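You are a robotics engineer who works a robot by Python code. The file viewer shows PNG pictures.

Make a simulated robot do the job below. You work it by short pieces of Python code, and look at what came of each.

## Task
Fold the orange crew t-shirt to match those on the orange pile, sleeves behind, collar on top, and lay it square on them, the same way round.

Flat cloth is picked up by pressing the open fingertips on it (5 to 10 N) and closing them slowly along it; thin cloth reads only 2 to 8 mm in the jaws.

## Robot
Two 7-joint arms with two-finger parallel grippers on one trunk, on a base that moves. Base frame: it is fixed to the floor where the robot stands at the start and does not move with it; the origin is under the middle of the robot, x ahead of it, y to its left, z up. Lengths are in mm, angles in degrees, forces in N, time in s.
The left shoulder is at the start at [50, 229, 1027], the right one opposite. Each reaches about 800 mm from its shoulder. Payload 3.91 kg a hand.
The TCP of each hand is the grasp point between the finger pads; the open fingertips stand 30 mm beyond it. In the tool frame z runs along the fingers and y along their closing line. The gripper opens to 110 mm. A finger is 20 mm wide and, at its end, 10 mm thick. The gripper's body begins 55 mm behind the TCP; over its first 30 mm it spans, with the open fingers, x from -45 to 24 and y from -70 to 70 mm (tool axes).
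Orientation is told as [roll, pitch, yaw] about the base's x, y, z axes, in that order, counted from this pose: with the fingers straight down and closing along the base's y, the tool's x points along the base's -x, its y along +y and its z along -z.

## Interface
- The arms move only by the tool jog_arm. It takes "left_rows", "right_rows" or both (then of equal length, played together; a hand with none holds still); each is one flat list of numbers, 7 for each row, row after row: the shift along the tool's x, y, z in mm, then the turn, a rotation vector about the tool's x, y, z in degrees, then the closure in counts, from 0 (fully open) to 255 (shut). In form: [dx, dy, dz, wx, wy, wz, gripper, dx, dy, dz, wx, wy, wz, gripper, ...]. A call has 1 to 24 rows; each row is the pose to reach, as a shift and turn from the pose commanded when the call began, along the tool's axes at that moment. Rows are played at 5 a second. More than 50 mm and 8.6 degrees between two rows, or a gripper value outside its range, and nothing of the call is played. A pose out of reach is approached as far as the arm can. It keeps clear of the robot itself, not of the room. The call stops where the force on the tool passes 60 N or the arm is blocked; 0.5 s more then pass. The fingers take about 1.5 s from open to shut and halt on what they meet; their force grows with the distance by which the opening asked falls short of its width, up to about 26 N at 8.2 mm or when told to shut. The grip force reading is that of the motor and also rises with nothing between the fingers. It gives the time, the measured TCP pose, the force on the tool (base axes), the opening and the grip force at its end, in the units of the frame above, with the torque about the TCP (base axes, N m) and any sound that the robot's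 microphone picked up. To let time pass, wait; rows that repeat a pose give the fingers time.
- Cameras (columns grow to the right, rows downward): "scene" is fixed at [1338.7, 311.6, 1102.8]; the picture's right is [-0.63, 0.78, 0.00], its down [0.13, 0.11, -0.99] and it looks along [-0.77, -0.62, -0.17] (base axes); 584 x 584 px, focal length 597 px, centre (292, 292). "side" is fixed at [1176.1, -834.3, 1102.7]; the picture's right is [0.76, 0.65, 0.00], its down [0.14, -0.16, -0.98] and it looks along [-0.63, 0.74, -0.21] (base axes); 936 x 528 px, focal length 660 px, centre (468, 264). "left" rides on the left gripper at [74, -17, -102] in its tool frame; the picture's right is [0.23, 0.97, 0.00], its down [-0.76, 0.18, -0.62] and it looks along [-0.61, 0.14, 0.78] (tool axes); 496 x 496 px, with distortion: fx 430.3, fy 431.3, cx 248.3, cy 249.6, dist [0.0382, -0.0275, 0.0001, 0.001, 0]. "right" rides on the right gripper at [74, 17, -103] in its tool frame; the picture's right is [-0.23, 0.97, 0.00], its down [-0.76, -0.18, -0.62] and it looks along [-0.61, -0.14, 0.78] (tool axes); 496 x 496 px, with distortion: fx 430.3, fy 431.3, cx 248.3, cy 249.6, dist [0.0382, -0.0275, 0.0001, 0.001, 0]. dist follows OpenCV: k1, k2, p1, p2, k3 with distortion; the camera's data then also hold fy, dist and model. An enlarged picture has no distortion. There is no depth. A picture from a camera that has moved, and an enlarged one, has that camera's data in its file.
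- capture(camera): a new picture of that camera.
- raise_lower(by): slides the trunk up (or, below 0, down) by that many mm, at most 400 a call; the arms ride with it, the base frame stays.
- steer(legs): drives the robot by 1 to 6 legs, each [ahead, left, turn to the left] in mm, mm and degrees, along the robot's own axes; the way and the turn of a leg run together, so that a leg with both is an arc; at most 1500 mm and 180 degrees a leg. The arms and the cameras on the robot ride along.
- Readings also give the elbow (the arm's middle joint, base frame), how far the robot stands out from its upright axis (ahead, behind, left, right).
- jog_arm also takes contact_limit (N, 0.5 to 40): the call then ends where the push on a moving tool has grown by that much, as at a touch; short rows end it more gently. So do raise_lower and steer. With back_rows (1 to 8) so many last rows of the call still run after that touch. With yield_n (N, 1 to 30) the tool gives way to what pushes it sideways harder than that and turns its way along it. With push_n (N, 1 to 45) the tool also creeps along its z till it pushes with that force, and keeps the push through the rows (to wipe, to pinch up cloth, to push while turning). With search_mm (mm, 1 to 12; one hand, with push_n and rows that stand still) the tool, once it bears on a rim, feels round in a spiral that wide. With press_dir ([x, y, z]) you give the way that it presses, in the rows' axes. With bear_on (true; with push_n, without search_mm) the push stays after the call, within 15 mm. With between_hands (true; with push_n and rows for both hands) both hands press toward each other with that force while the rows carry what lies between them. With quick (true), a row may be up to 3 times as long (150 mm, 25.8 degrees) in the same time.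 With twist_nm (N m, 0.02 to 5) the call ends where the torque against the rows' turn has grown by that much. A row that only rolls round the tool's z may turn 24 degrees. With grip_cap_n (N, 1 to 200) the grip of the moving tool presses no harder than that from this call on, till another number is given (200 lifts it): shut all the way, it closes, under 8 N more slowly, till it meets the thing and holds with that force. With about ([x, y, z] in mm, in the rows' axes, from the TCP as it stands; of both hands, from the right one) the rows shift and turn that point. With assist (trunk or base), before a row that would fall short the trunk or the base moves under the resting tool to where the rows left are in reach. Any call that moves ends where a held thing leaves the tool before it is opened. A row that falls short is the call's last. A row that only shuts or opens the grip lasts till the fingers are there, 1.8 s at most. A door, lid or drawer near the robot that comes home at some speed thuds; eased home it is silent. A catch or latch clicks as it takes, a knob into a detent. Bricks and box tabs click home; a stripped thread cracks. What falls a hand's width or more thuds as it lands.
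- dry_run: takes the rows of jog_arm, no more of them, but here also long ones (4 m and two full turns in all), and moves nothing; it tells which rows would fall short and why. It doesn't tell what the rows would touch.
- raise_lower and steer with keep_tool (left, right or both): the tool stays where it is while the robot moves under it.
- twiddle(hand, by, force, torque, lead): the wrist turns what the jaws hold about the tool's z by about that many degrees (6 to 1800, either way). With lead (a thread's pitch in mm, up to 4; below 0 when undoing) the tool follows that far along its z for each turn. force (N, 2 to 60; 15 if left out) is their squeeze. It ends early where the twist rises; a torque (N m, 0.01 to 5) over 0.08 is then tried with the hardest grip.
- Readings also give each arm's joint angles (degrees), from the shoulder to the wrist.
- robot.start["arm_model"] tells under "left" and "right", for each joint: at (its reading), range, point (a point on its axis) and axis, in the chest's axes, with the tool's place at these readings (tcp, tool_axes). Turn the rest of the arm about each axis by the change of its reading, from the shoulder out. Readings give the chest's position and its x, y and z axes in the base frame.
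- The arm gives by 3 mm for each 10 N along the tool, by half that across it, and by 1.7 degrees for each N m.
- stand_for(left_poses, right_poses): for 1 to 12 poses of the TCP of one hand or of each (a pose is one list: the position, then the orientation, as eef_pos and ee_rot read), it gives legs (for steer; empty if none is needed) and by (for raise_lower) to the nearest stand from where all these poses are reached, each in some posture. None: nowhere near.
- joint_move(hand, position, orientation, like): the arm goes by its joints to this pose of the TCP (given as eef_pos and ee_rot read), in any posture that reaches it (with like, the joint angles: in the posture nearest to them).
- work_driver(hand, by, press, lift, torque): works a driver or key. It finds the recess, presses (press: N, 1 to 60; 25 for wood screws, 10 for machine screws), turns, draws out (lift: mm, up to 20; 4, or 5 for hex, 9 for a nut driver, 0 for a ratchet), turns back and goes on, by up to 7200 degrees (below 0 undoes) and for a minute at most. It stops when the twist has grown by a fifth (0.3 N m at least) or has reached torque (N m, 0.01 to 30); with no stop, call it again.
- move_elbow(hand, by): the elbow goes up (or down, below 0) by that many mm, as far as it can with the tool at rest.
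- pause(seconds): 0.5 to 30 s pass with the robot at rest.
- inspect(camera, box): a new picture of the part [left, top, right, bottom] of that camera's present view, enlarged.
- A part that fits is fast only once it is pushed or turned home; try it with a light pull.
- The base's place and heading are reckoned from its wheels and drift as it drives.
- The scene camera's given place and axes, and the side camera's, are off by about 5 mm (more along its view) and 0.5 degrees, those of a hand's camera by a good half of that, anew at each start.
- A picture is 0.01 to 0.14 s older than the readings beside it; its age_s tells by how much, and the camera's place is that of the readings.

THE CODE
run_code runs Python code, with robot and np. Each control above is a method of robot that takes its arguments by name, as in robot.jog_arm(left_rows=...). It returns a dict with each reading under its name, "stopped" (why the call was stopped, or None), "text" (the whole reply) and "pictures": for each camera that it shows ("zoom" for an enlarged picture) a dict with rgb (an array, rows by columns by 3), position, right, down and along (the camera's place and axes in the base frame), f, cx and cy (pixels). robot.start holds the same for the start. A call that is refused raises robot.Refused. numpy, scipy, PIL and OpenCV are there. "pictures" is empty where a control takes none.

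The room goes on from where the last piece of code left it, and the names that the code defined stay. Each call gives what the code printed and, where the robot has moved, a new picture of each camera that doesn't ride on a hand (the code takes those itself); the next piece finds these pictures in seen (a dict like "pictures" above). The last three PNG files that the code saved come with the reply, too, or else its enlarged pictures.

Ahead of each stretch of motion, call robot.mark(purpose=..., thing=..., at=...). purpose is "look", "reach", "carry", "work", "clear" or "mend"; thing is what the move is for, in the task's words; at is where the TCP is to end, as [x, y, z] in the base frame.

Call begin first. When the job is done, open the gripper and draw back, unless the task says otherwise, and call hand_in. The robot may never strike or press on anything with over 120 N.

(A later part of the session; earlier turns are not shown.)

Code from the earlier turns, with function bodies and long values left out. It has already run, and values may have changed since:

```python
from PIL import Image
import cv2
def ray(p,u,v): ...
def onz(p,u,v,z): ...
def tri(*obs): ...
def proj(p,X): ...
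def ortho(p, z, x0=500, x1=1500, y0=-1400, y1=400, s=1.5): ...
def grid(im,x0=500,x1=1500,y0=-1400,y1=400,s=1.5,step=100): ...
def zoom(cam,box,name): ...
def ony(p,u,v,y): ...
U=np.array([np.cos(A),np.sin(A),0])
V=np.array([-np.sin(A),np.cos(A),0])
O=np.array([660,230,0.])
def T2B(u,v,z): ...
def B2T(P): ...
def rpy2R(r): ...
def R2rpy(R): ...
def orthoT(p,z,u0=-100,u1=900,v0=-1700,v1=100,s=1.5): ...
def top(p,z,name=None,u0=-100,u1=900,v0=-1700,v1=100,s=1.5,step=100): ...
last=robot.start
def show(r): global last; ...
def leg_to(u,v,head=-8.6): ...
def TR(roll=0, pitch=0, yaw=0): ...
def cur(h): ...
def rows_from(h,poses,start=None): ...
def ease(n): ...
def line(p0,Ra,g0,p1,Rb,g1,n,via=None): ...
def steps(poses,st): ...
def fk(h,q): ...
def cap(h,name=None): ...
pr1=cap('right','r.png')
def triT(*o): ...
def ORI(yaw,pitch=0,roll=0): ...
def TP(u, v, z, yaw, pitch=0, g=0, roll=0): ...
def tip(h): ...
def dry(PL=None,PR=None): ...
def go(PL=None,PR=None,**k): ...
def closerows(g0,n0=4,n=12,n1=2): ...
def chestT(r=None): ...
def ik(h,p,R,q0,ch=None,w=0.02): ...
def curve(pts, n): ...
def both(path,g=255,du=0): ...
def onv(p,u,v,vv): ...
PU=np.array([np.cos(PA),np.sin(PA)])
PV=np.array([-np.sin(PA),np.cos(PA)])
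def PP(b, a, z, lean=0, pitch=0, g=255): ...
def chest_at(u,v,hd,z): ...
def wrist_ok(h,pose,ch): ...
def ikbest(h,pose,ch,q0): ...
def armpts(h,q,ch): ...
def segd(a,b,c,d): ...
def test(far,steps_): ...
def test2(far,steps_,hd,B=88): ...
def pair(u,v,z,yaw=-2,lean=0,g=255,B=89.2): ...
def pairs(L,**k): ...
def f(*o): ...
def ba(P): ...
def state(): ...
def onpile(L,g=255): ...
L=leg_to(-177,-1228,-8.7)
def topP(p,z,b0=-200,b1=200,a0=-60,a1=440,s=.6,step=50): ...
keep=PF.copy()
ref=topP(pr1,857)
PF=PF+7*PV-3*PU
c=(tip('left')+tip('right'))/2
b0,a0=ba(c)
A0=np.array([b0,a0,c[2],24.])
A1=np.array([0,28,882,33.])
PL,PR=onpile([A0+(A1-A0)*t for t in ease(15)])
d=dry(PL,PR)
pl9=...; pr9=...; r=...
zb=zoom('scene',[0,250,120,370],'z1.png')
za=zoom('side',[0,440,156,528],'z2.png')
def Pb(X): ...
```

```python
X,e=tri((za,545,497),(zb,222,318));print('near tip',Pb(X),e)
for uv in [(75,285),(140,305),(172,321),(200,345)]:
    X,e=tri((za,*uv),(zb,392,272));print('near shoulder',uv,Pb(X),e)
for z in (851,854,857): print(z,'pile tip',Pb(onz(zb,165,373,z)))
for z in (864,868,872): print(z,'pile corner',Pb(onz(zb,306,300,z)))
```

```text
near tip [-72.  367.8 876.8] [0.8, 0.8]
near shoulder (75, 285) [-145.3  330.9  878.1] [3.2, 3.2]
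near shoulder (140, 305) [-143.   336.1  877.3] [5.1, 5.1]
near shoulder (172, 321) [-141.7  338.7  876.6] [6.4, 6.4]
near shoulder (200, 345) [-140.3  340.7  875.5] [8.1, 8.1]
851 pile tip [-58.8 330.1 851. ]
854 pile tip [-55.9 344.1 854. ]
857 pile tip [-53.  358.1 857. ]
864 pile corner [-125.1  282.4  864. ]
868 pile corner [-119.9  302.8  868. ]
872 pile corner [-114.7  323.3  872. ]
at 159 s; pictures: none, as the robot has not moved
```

```python
def pairP(b,a,z,lean,dy=0,g=255):
    uv=PF+b*PU+a*PV;return pair(uv[0],uv[1],z,-6.6+dy,lean,g)
A0=np.array([0.4,28.2,882,33.,0]);A1=np.array([-3,9,879,33.,-2.5])
P=[pairP(*(A0+(A1-A0)*t)) for t in ease(6)];PL,PR=[p[0] for p in P],[p[1] for p in P];d=dry(PL,PR);print(d)
if 'short' not in d:
    robot.mark(purpose='carry',thing='orange crew t-shirt, draw it square on the pile',at=[float(x) for x in PR[-1][0]])
    r=go(PL,PR);state()
    pl9=cap('left');pr9=cap('right')
    Image.fromarray(np.hstack([pl9['rgb'],pr9['rgb']])).resize((1488,744)).save('b.png')
    Image.fromarray(np.hstack([topP(pl9,862),topP(pr9,862)])).save('a.png')
    zb=zoom('scene',[0,250,120,370],'z1.png')
```

```text
every row is in reach
t 161.0 stopped None base [302.4, -954.0, -8.5] chest [301.5, -958.8, 1265.6]
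left T [  208.7 -1282.7   903.6] rot [33.3, 0.3, -17.8] F [0.5, 0.5, -0.3] w 8.2 g 7.2 q [79.3, -20.2, -120.2, 63.2, -94.5, 94.4, -102.4]
right T [  383.8 -1310.5   904.3] rot [33.3, -0.1, -17.5] F [0.2, 0.7, -0.2] w 6.8 g 7.1 q [65.2, 27.1, -85.2, 65.1, -80.0, 52.0, -144.5]
centre [  298.8 -1280.4   878.9] b,a [-3.1  9. ] L [-91.7  12.8] R [85.5  5.3] base [ -176.5 -1224.2     0. ]
at 161 s; pictures: scene, side, b.png, a.png, z1.png
```

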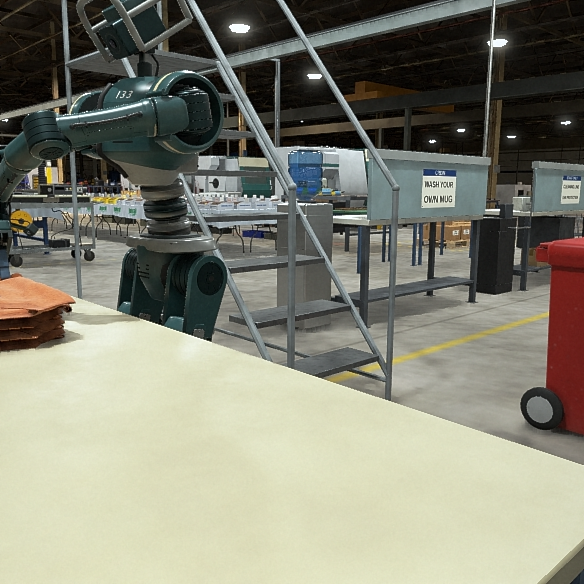

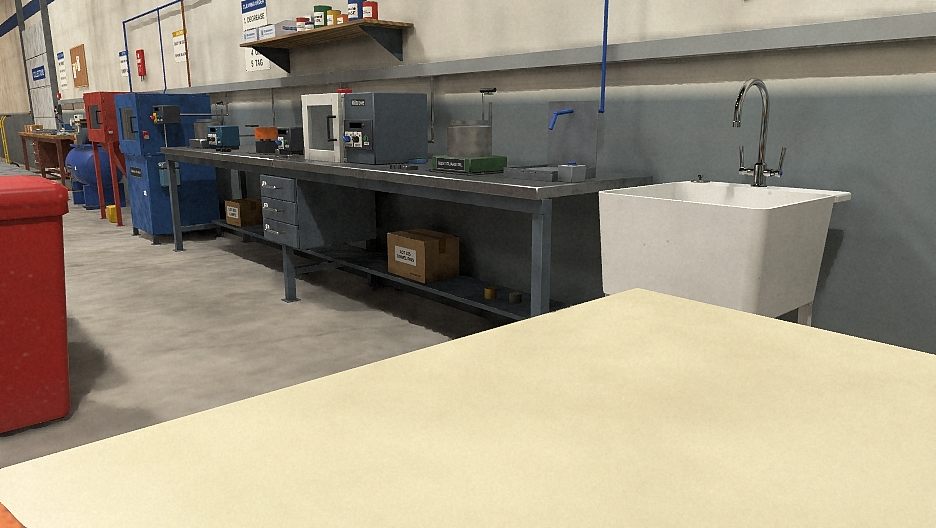

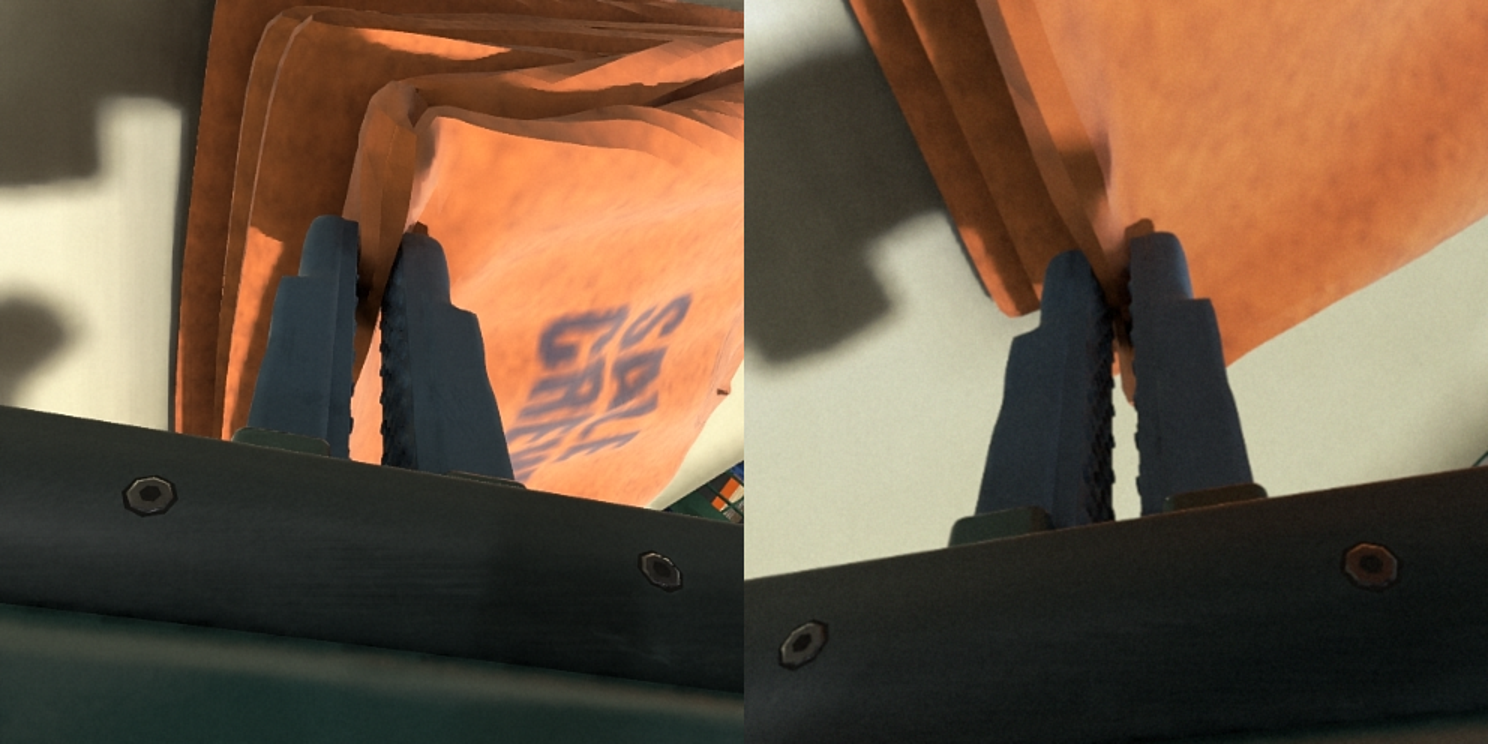

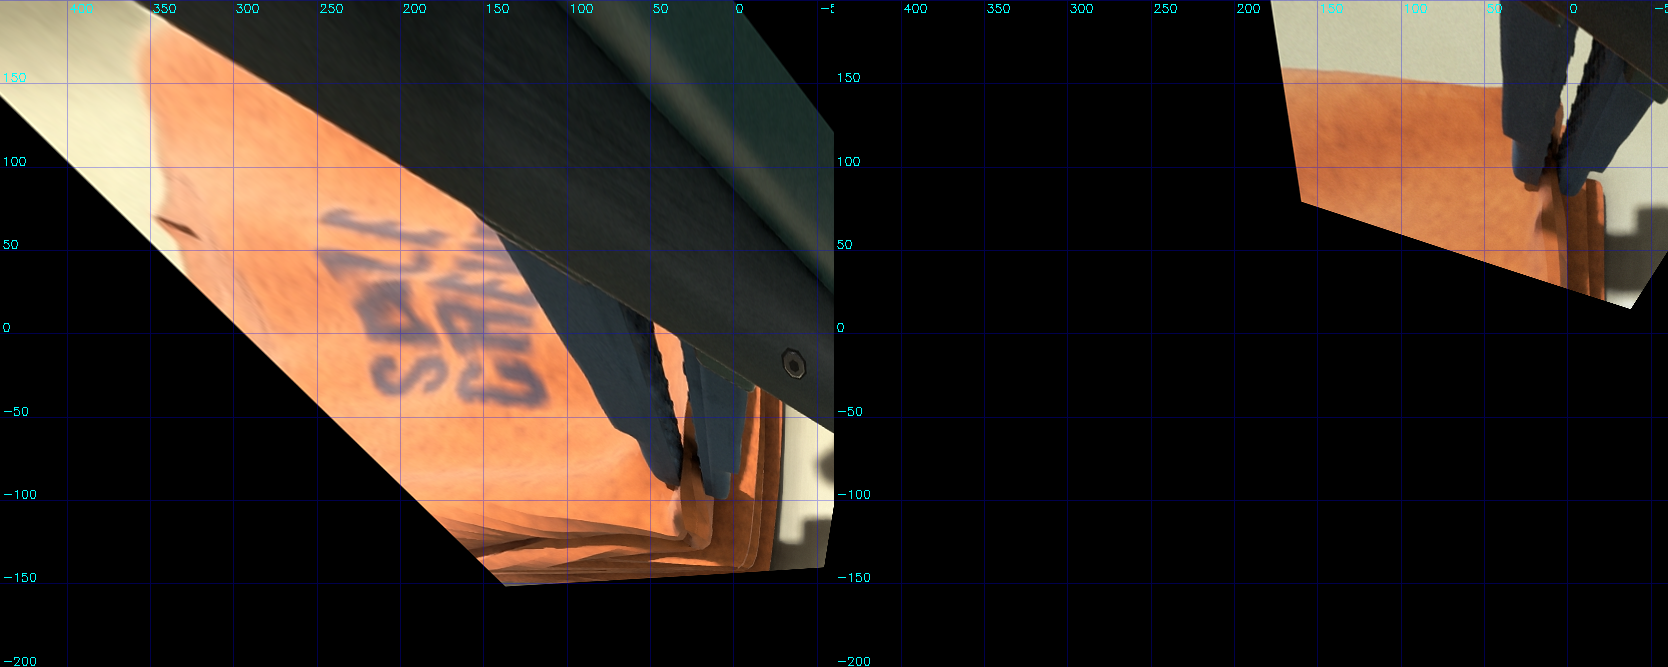

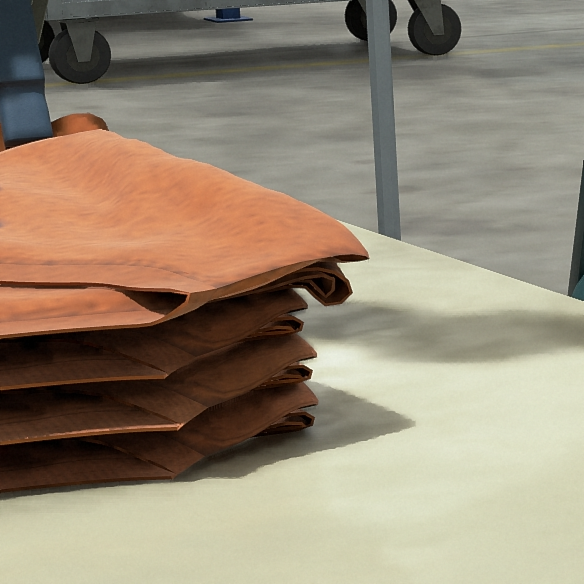

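```python
rel=[(-3,5,881,31.5,-2.5,225),(-3,-1,884,29.5,-2.5,200),(-3,-8,889,27,-2.5,178),(-3,-14,900,24.5,-2.5,165),(-3,-18,920,21,-2.5,155),(-3,-16,950,17,-2.5,140)]
P=[pairP(*x) for x in rel];PL,PR=[p[0] for p in P],[p[1] for p in P]
eL=TP(175,-1105,1190,-4);eR=TP(200,-1440,1190,25)
PL+=line(PL[-1][0],PL[-1][1],140,eL[0],eL[1],0,11,via=PL[-1][0]+np.array([0,0,130]))
PR+=line(PR[-1][0],PR[-1][1],140,eR[0],eR[1],0,11,via=PR[-1][0]+np.array([0,-40,130]))
print(steps(PL,cur('left')),steps(PR,cur('right')));d=dry(PL,PR);print(d)
if 'short' not in d:
    robot.mark(purpose='clear',thing='orange crew t-shirt on the pile',at=[float(x) for x in PL[-1][0]])
    r=go(PL,PR)
    pl10=cap('left');pr10=cap('right')
    Image.fromarray(np.hstack([pl10['rgb'],pr10['rgb']])).resize((1686,843),Image.BICUBIC).save('b.png')
    Image.fromarray(np.hstack([topP(pl10,875),topP(pr10,875)])).save('a.png')
    zb=zoom('scene',[0,250,120,370],'z1.png')
```

```text
(np.float64(38.38677853631384), np.float64(4.0)) (np.float64(39.40260394297051), np.float64(4.309874268620985))
every row is in reach
t 165.2 stopped None base [302.4, -954.0, -8.5] chest [301.7, -959.2, 1264.8]
left T [  173.5 -1104.5  1219.9] rot [-0.1, -0.2, -12.4] F [0.1, -0.5, -0.2] w 109.8 g 0.1 q [107.9, 39.8, -81.0, 118.0, -68.0, 100.9, -102.4]
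right T [  198.8 -1439.3  1220.2] rot [-0.4, 0.0, 16.2] F [0.2, 0.1, 0.1] w 109.8 g 0.0 q [108.4, 53.3, -83.2, 116.3, -70.4, 104.3, -138.7]
at 165 s; pictures: scene, side, b.png, a.png, z1.png
```

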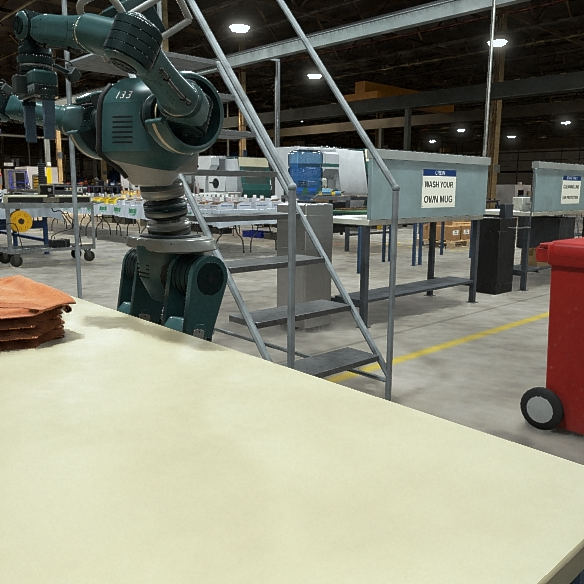

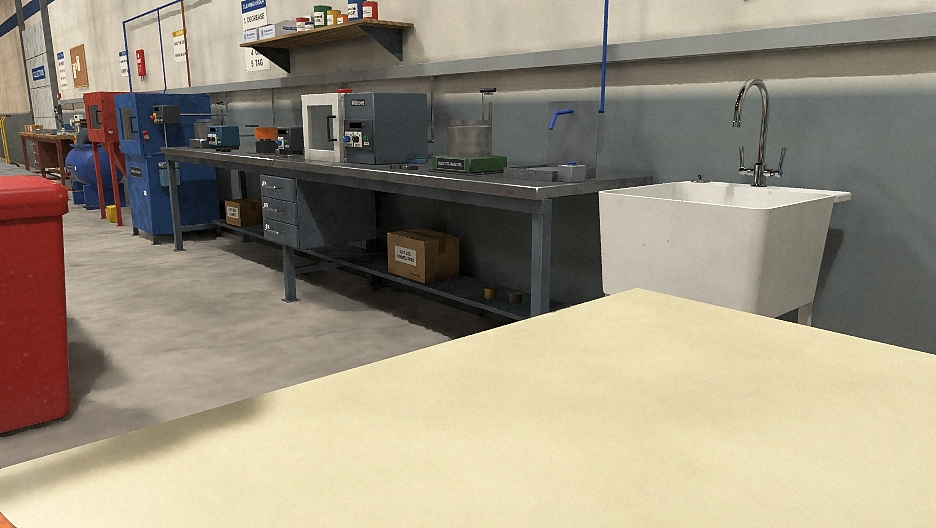

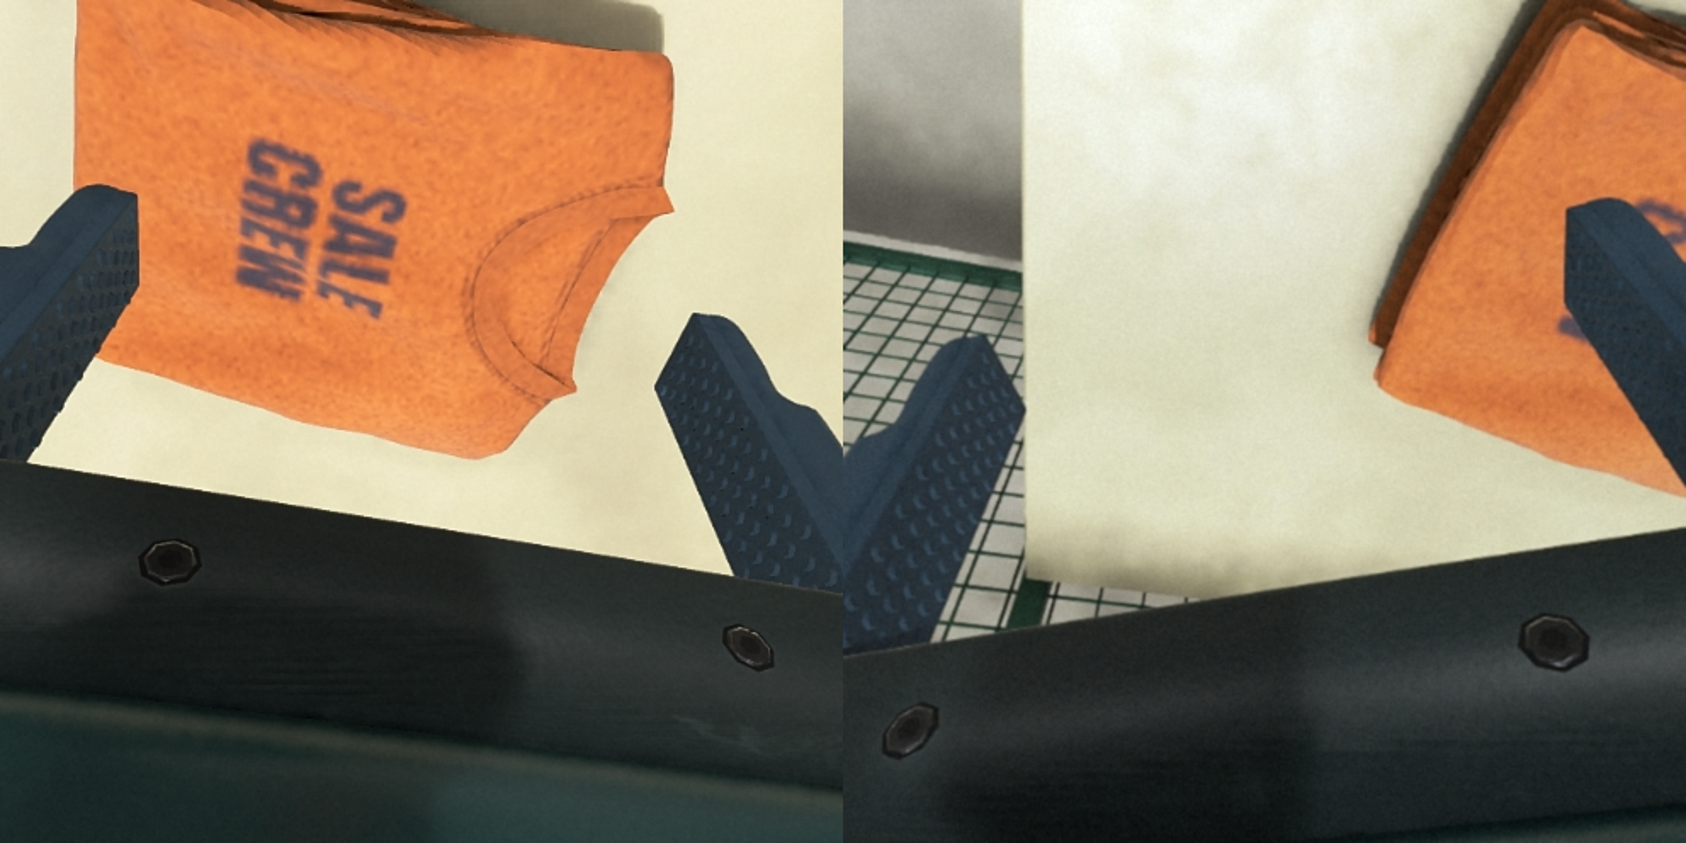

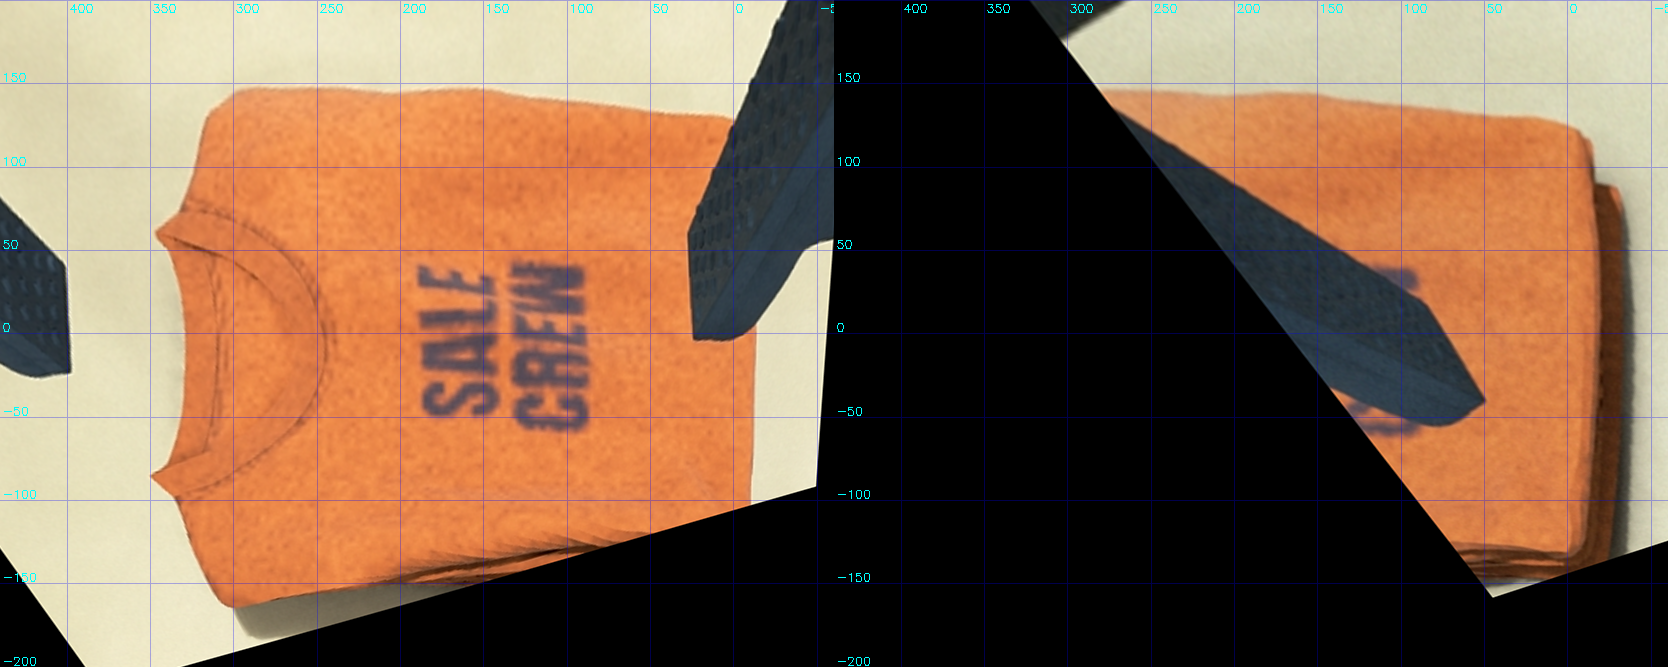

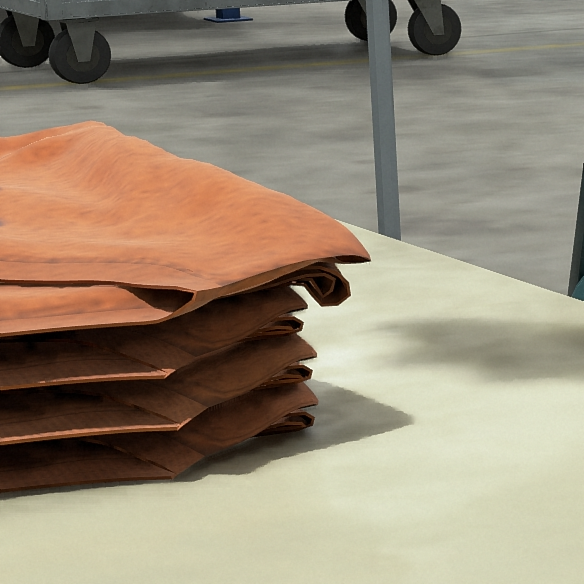

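```python
G6=105
p0=PP(-188,258,863);p1=PP(-141,258,863)
PL=line(*cur('left'),0,p0[0],p0[1],G6,11,via=PP(-200,258,1020)[0])+line(p0[0],p0[1],G6,p1[0],p1[1],G6,9)
print(steps(PL,cur('left')));d=dry(PL);print(d)
if 'short' not in d:
    robot.mark(purpose='reach',thing='orange crew t-shirt, flared near shoulder',at=[float(x) for x in p0[0]])
    r=go(PL[:11]);print(ba(tip('left')),tip('left'))
    cap('left','l.png');zoom('scene',[0,250,120,370],'z1.png')
```

```text
(np.float64(39.08245471716124), np.float64(0.3186472818364056))
every row is in reach
t 168.1 stopped None base [302.4, -954.0, -8.5] chest [301.4, -958.9, 1266.7]
left T [  142.4 -1011.6   892.8] rot [0.0, -0.2, -15.4] F [0.0, -0.5, 0.0] w 63.9 g 0.0 q [71.3, 56.6, -108.1, 123.1, -118.9, 68.6, -113.0]
right T [  198.5 -1439.2  1219.9] rot [-0.4, 0.1, 16.2] F [0.3, 0.1, 0.2] w 109.8 g 0.1 q [108.2, 53.4, -83.3, 116.4, -70.6, 104.1, -138.8]
[-189.3  258.1] [  142.5 -1011.6   862.8]
at 168 s; pictures: scene, side, l.png, z1.png
```

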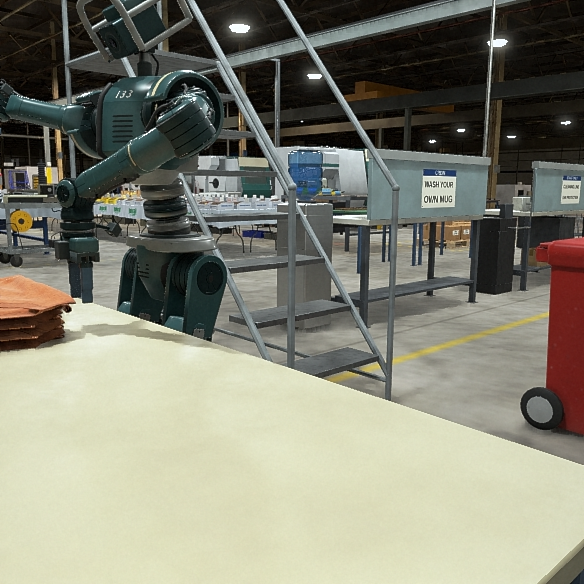

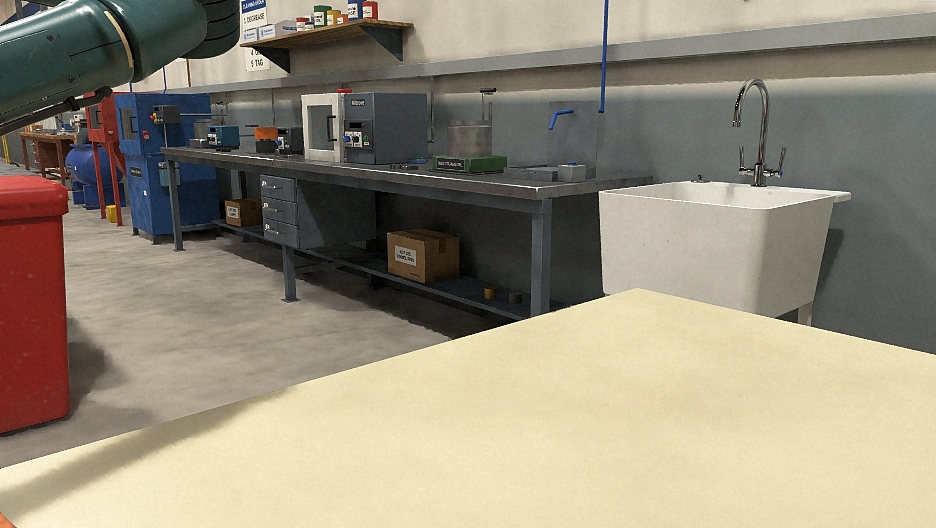

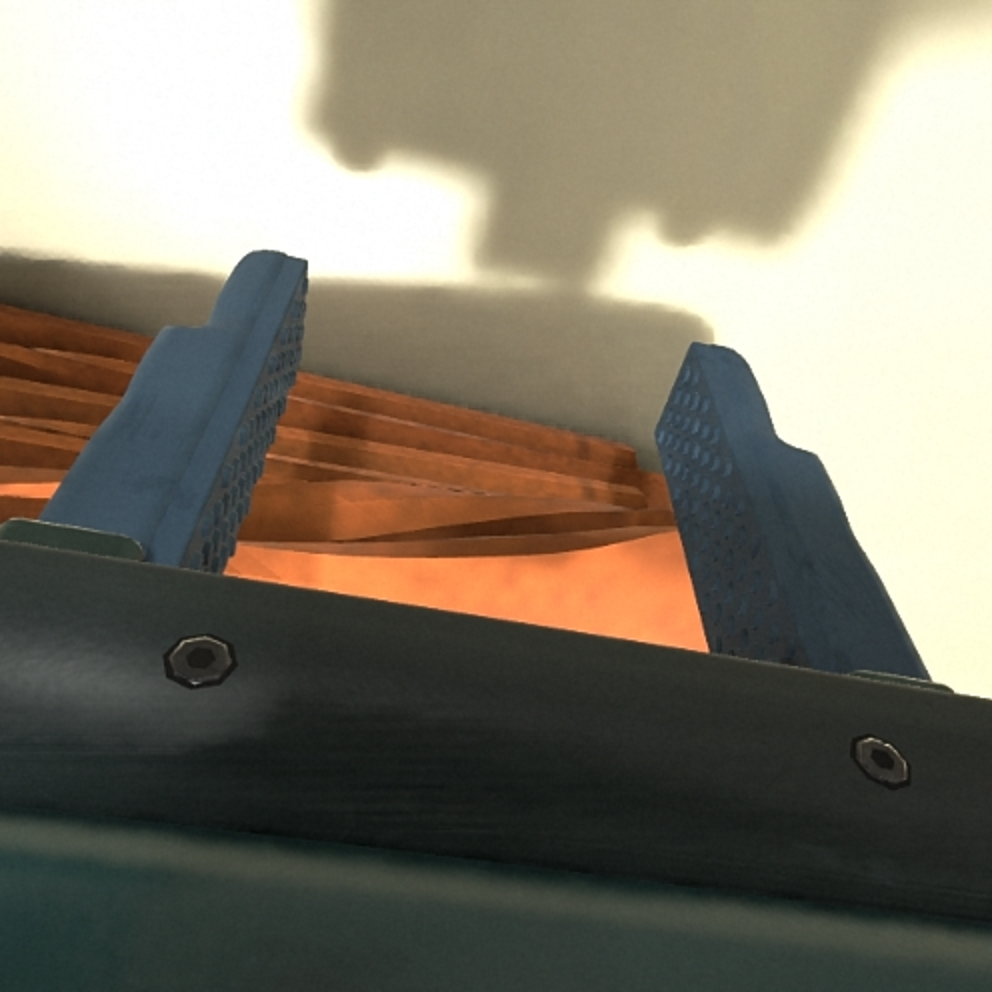

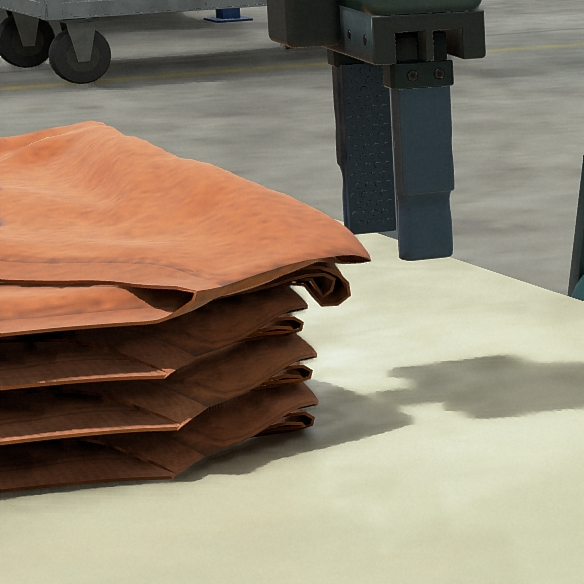

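```python
pts=[(-184,857),(-178,853),(-170,853),(-162,853),(-155,853),(-149,854),(-144,855),(-141,856)]
PL=[PP(b,258,z,g=G6) for b,z in pts]
robot.mark(purpose='work',thing='orange crew t-shirt, pat the near shoulder square with the pile',at=[float(x) for x in PL[-1][0]])
r=go(PL,contact_limit=4);print(ba(tip('left')),tip('left'))
cap('left','l.png');zoom('scene',[0,250,120,370],'z1.png');
```

```text
t 170.7 stopped None base [302.4, -954.0, -8.5] chest [301.4, -958.9, 1266.7]
left T [  190.8 -1017.1   885.9] rot [0.0, 0.6, -15.2] F [-1.0, 1.3, 0.1] w 64.3 g 0.9 q [72.1, 51.1, -105.8, 112.4, -112.7, 68.0, -119.3]
right T [  198.5 -1439.1  1219.9] rot [-0.4, 0.1, 16.2] F [0.2, 0.1, 0.4] w 109.8 g 0.1 q [108.2, 53.4, -83.3, 116.4, -70.6, 104.1, -138.8]
[-140.9  258.2] [  190.5 -1017.1   855.9]
at 171 s; pictures: scene, side, l.png, z1.png
```

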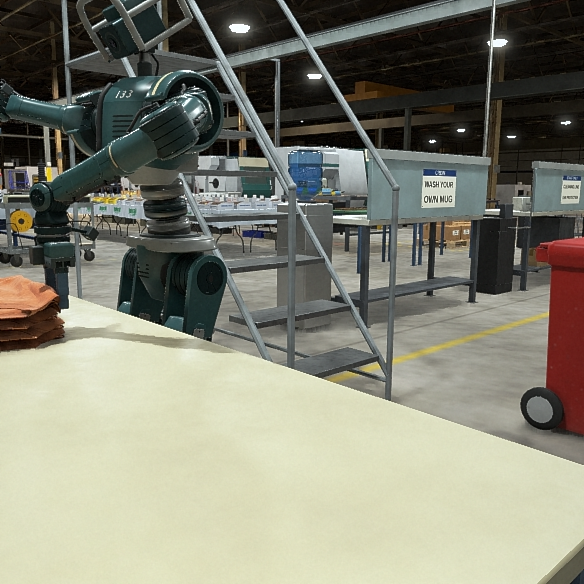

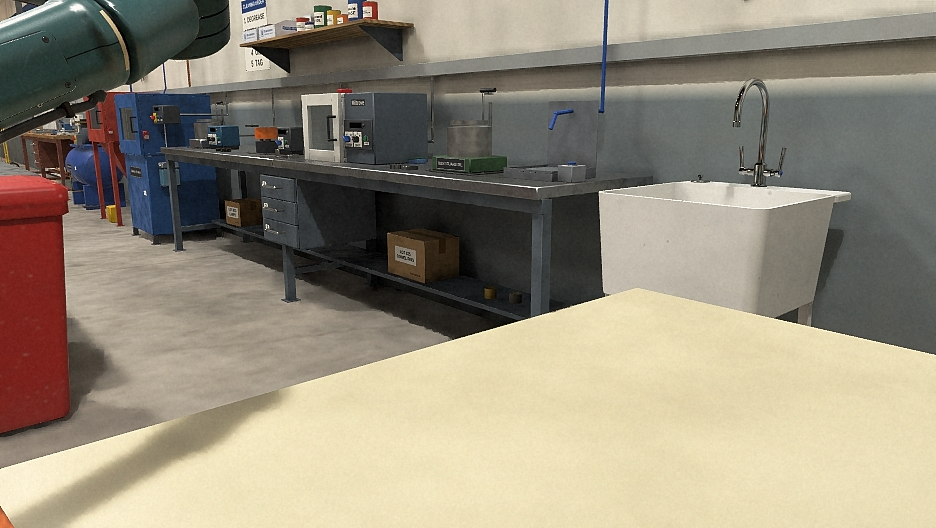

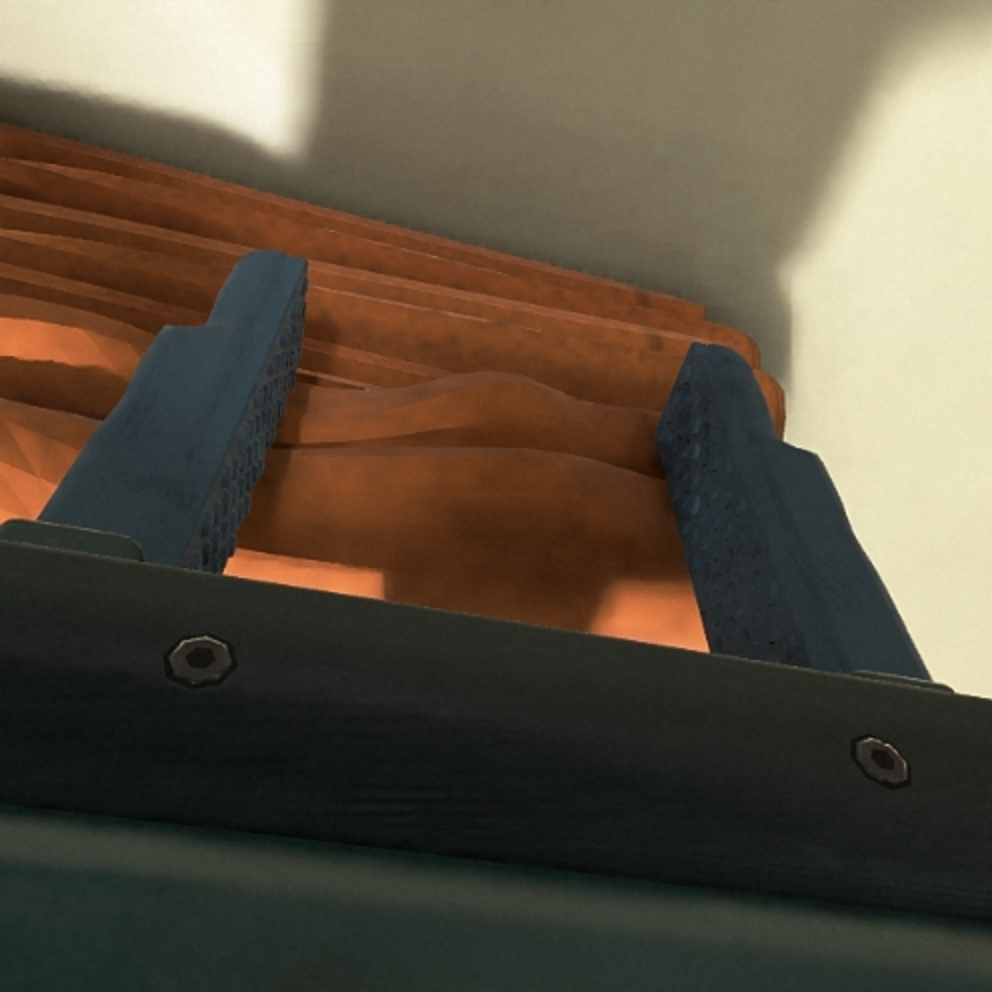

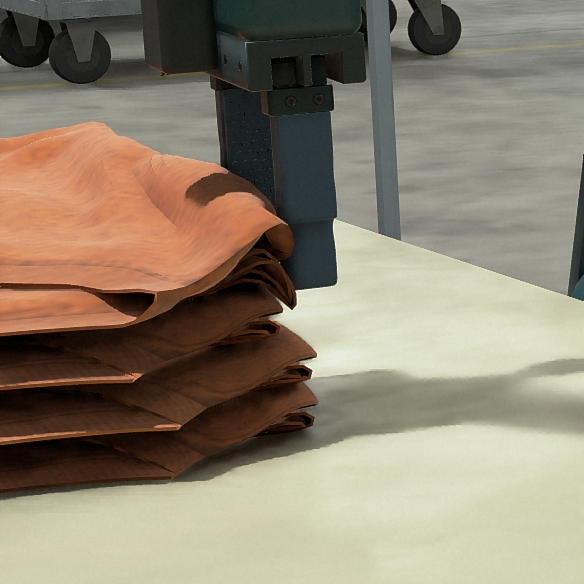

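```python
p0=PP(-165,258,858,g=G6);e=TP(150,-1120,1235,-4)
PL=[PP(-148,258,856,g=G6),PP(-158,258,857,g=G6),PP(-170,258,866,g=G6)]
PL+=line(PL[-1][0],PL[-1][1],G6,e[0],e[1],0,12,via=PP(-190,250,1050)[0]);d=dry(PL);print(d,steps(PL,cur('left')))
if 'short' not in d:
    robot.mark(purpose='clear',thing='orange crew t-shirt on the pile',at=[float(x) for x in e[0]])
    r=go(PL)
    pl11=cap('left');pr11=cap('right')
    Image.fromarray(np.hstack([pl11['rgb'],pr11['rgb']])).resize((1686,843),Image.BICUBIC).save('b.png')
    Image.fromarray(np.hstack([topP(pl11,872),topP(pr11,872)])).save('a.png')
    zb=zoom('scene',[0,250,120,370],'z1.png')
```

```text
every row is in reach (np.float64(40.086590434800684), np.float64(0.5999999999999999))
t 174.2 stopped None base [302.4, -954.0, -8.5] chest [301.7, -958.7, 1265.8]
left T [  149.1 -1119.3  1264.7] rot [0.0, -0.5, -12.6] F [0.3, -0.1, -0.4] w 108.1 g 0.0 q [114.2, 36.4, -78.3, 116.8, -60.6, 103.2, -98.2]
right T [  198.7 -1439.   1219.9] rot [-0.4, 0.1, 16.2] F [0.4, 0.2, 0.3] w 109.8 g 0.0 q [108.3, 53.3, -83.3, 116.3, -70.5, 104.2, -138.8]
at 174 s; pictures: scene, side, b.png, a.png, z1.png
```

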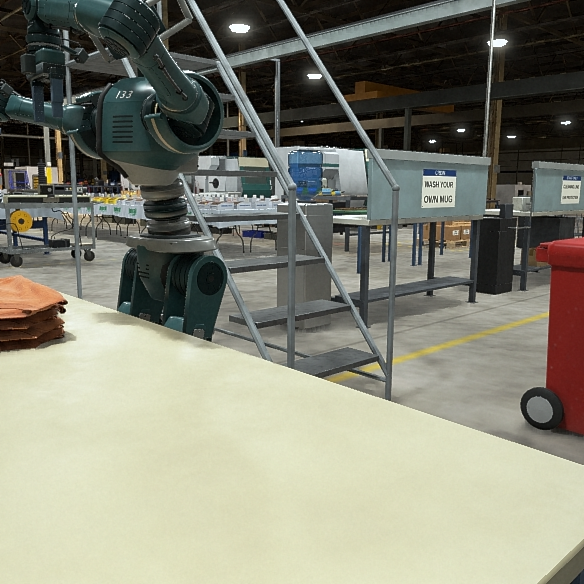

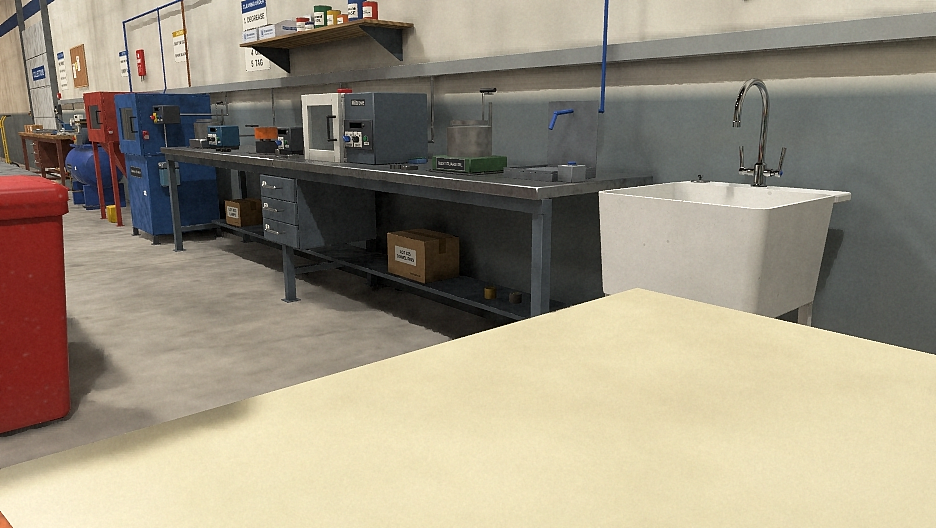

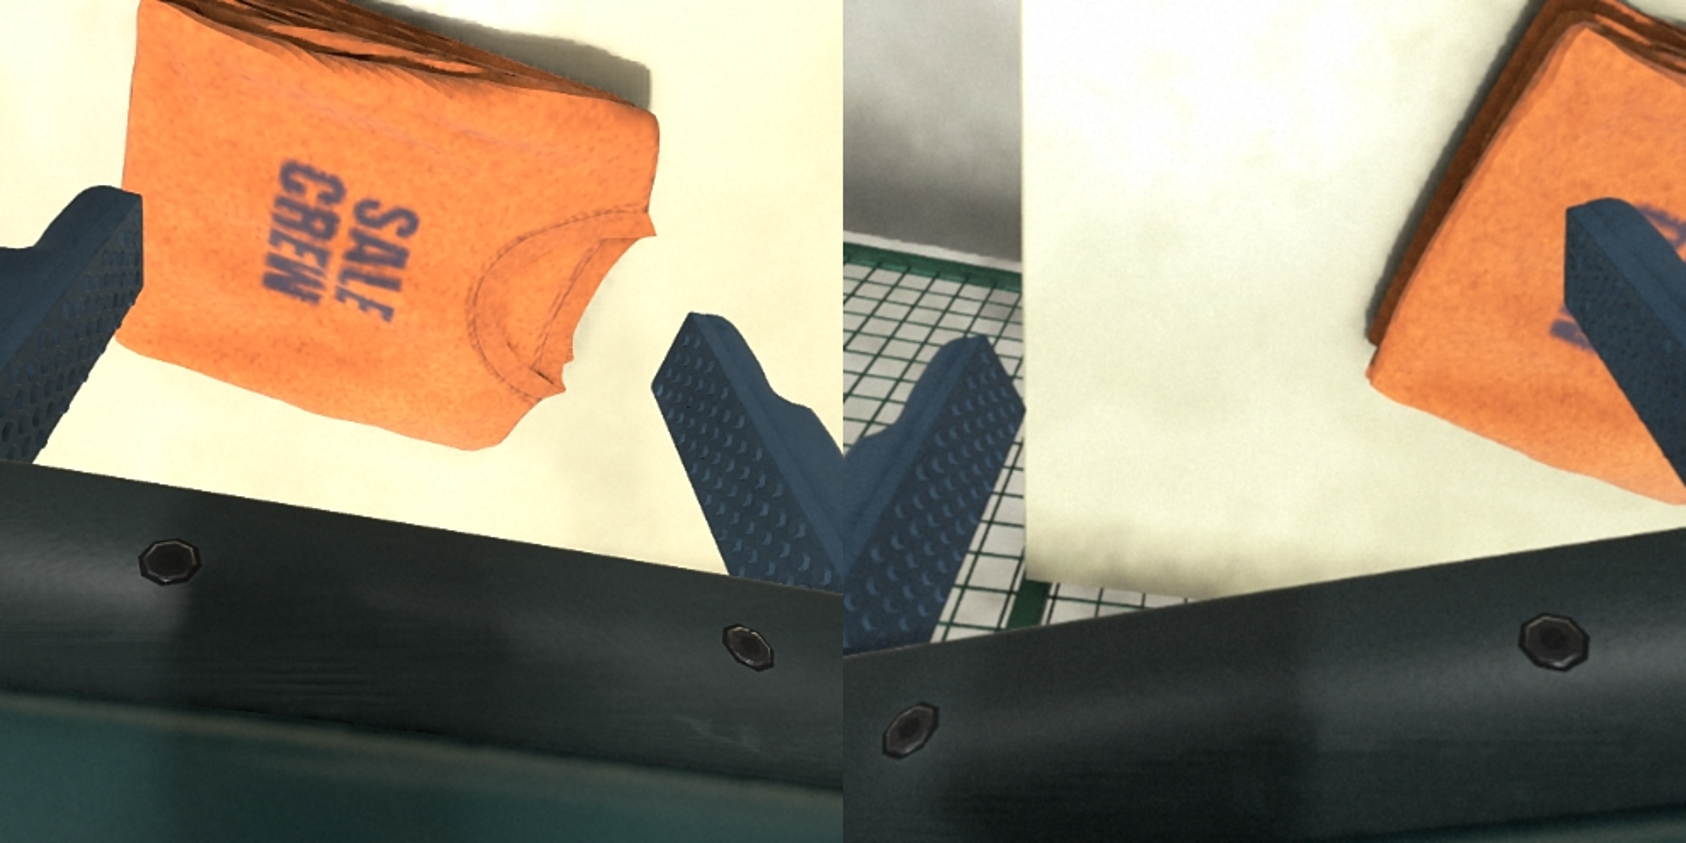

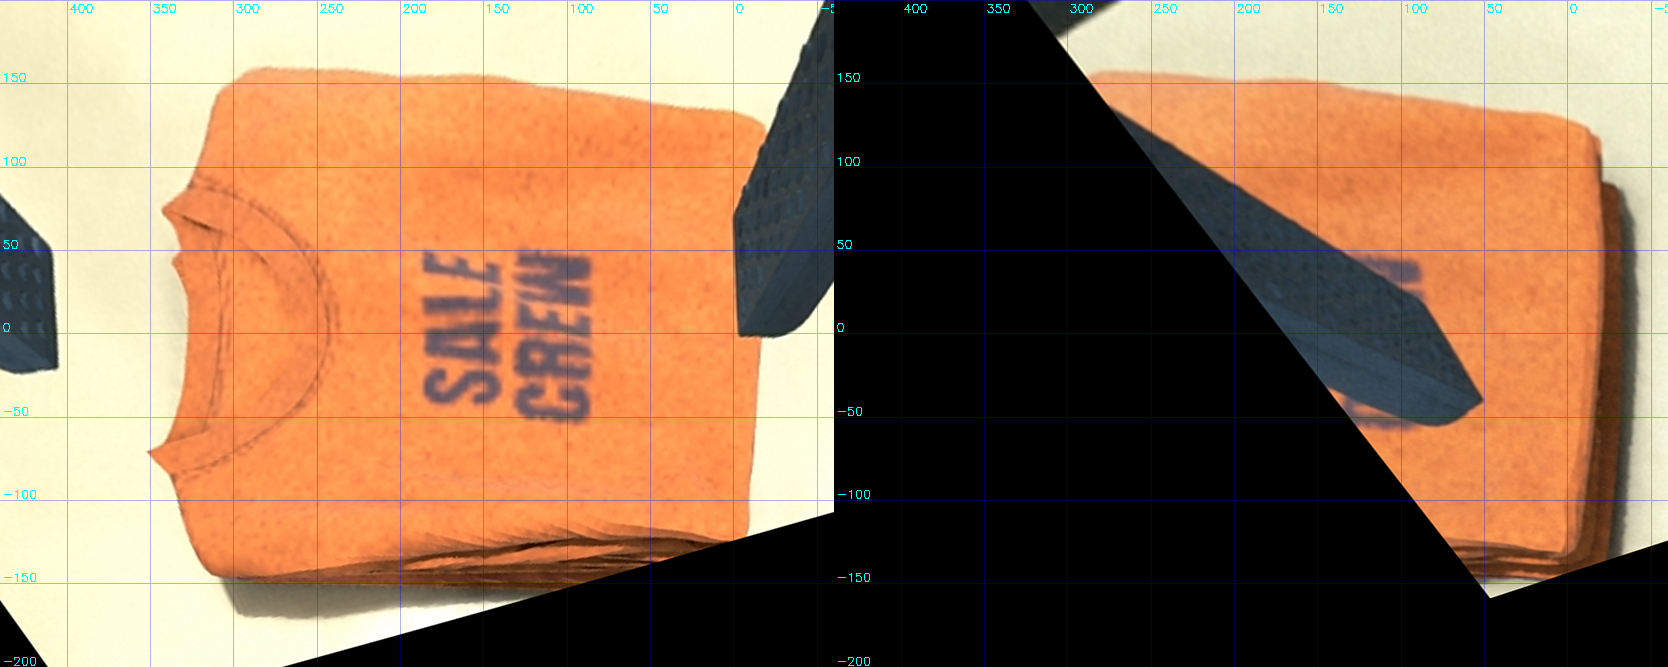

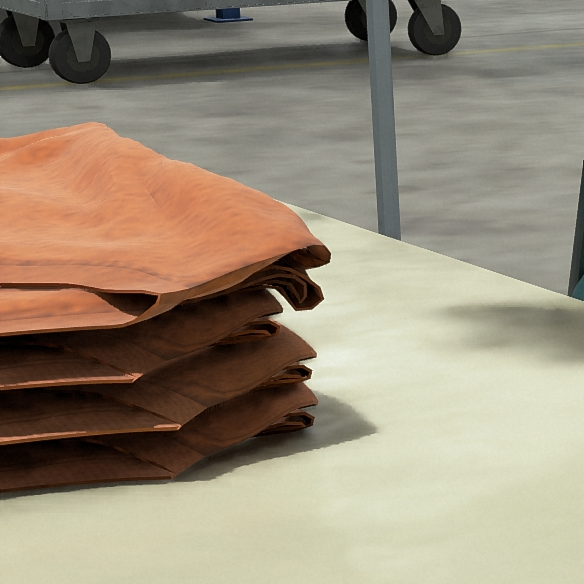

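```python
za=zoom('left',[50,0,400,280],'z1.png');zr=zoom('right',[290,0,496,310],'z2.png')
s=496/843
for n,a,b in [('near fold corner',(140,3),(1586-843,26)),('far fold corner',(119,342),(1372-843,381))]:
    X,e=tri((pl11,a[0]*s,a[1]*s),(pr11,b[0]*s,b[1]*s));print(n,Pb(X),e)
X,e=tri((pl11,656*s,236*s),(zb,157,294));print('near collar tip',Pb(X),e)
for z in (868,875,882): print(z,'far shoulder',Pb(onz(pl11,470*s,450*s,z)),'near shoulder',Pb(onz(pl11,650*s,114*s,z)),'collar tips',Pb(onz(pl11,656*s,236*s,z)),Pb(onz(pl11,566*s,390*s,z)))
print(last['left_gripper_width'],last['right_gripper_width'],tip('left'),tip('right'))
```

```text
near fold corner [-128.8   -2.8  891.7] [4.0, 4.0]
far fold corner [118.5 -13.4 879.2] [2.0, 2.0]
near collar tip [-64.  346.7 882.7] [9.5, 9.5]
868 far shoulder [162.  289.2 868. ] near shoulder [-143.6  311.7  868. ] collar tips [-68.6 354.6 868. ] [ 76.5 346.2 868. ]
875 far shoulder [156.3 286.9 875. ] near shoulder [-145.   309.2  875. ] collar tips [-71.1 351.5 875. ] [ 71.9 343.1 875. ]
882 far shoulder [150.6 284.7 882. ] near shoulder [-146.4  306.6  882. ] collar tips [-73.6 348.3 882. ] [ 67.4 340.1 882. ]
108.1 109.8 [  149.3 -1119.3  1234.7] [  198.8 -1439.2  1189.9]
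at 174 s; pictures: z1.png, z2.png
```

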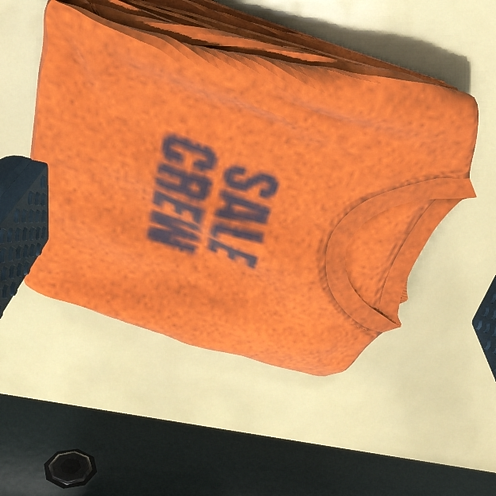

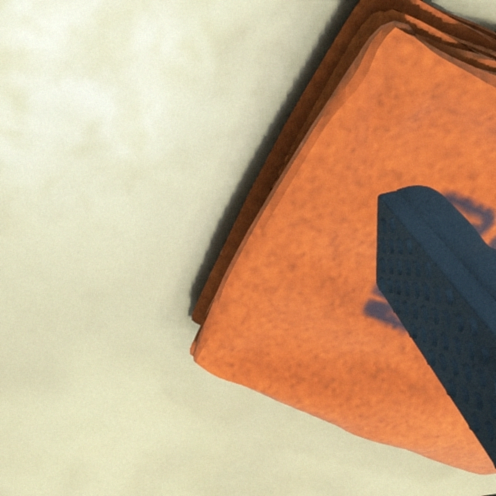

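Request:
hand_in()

```text
Handed in.
```

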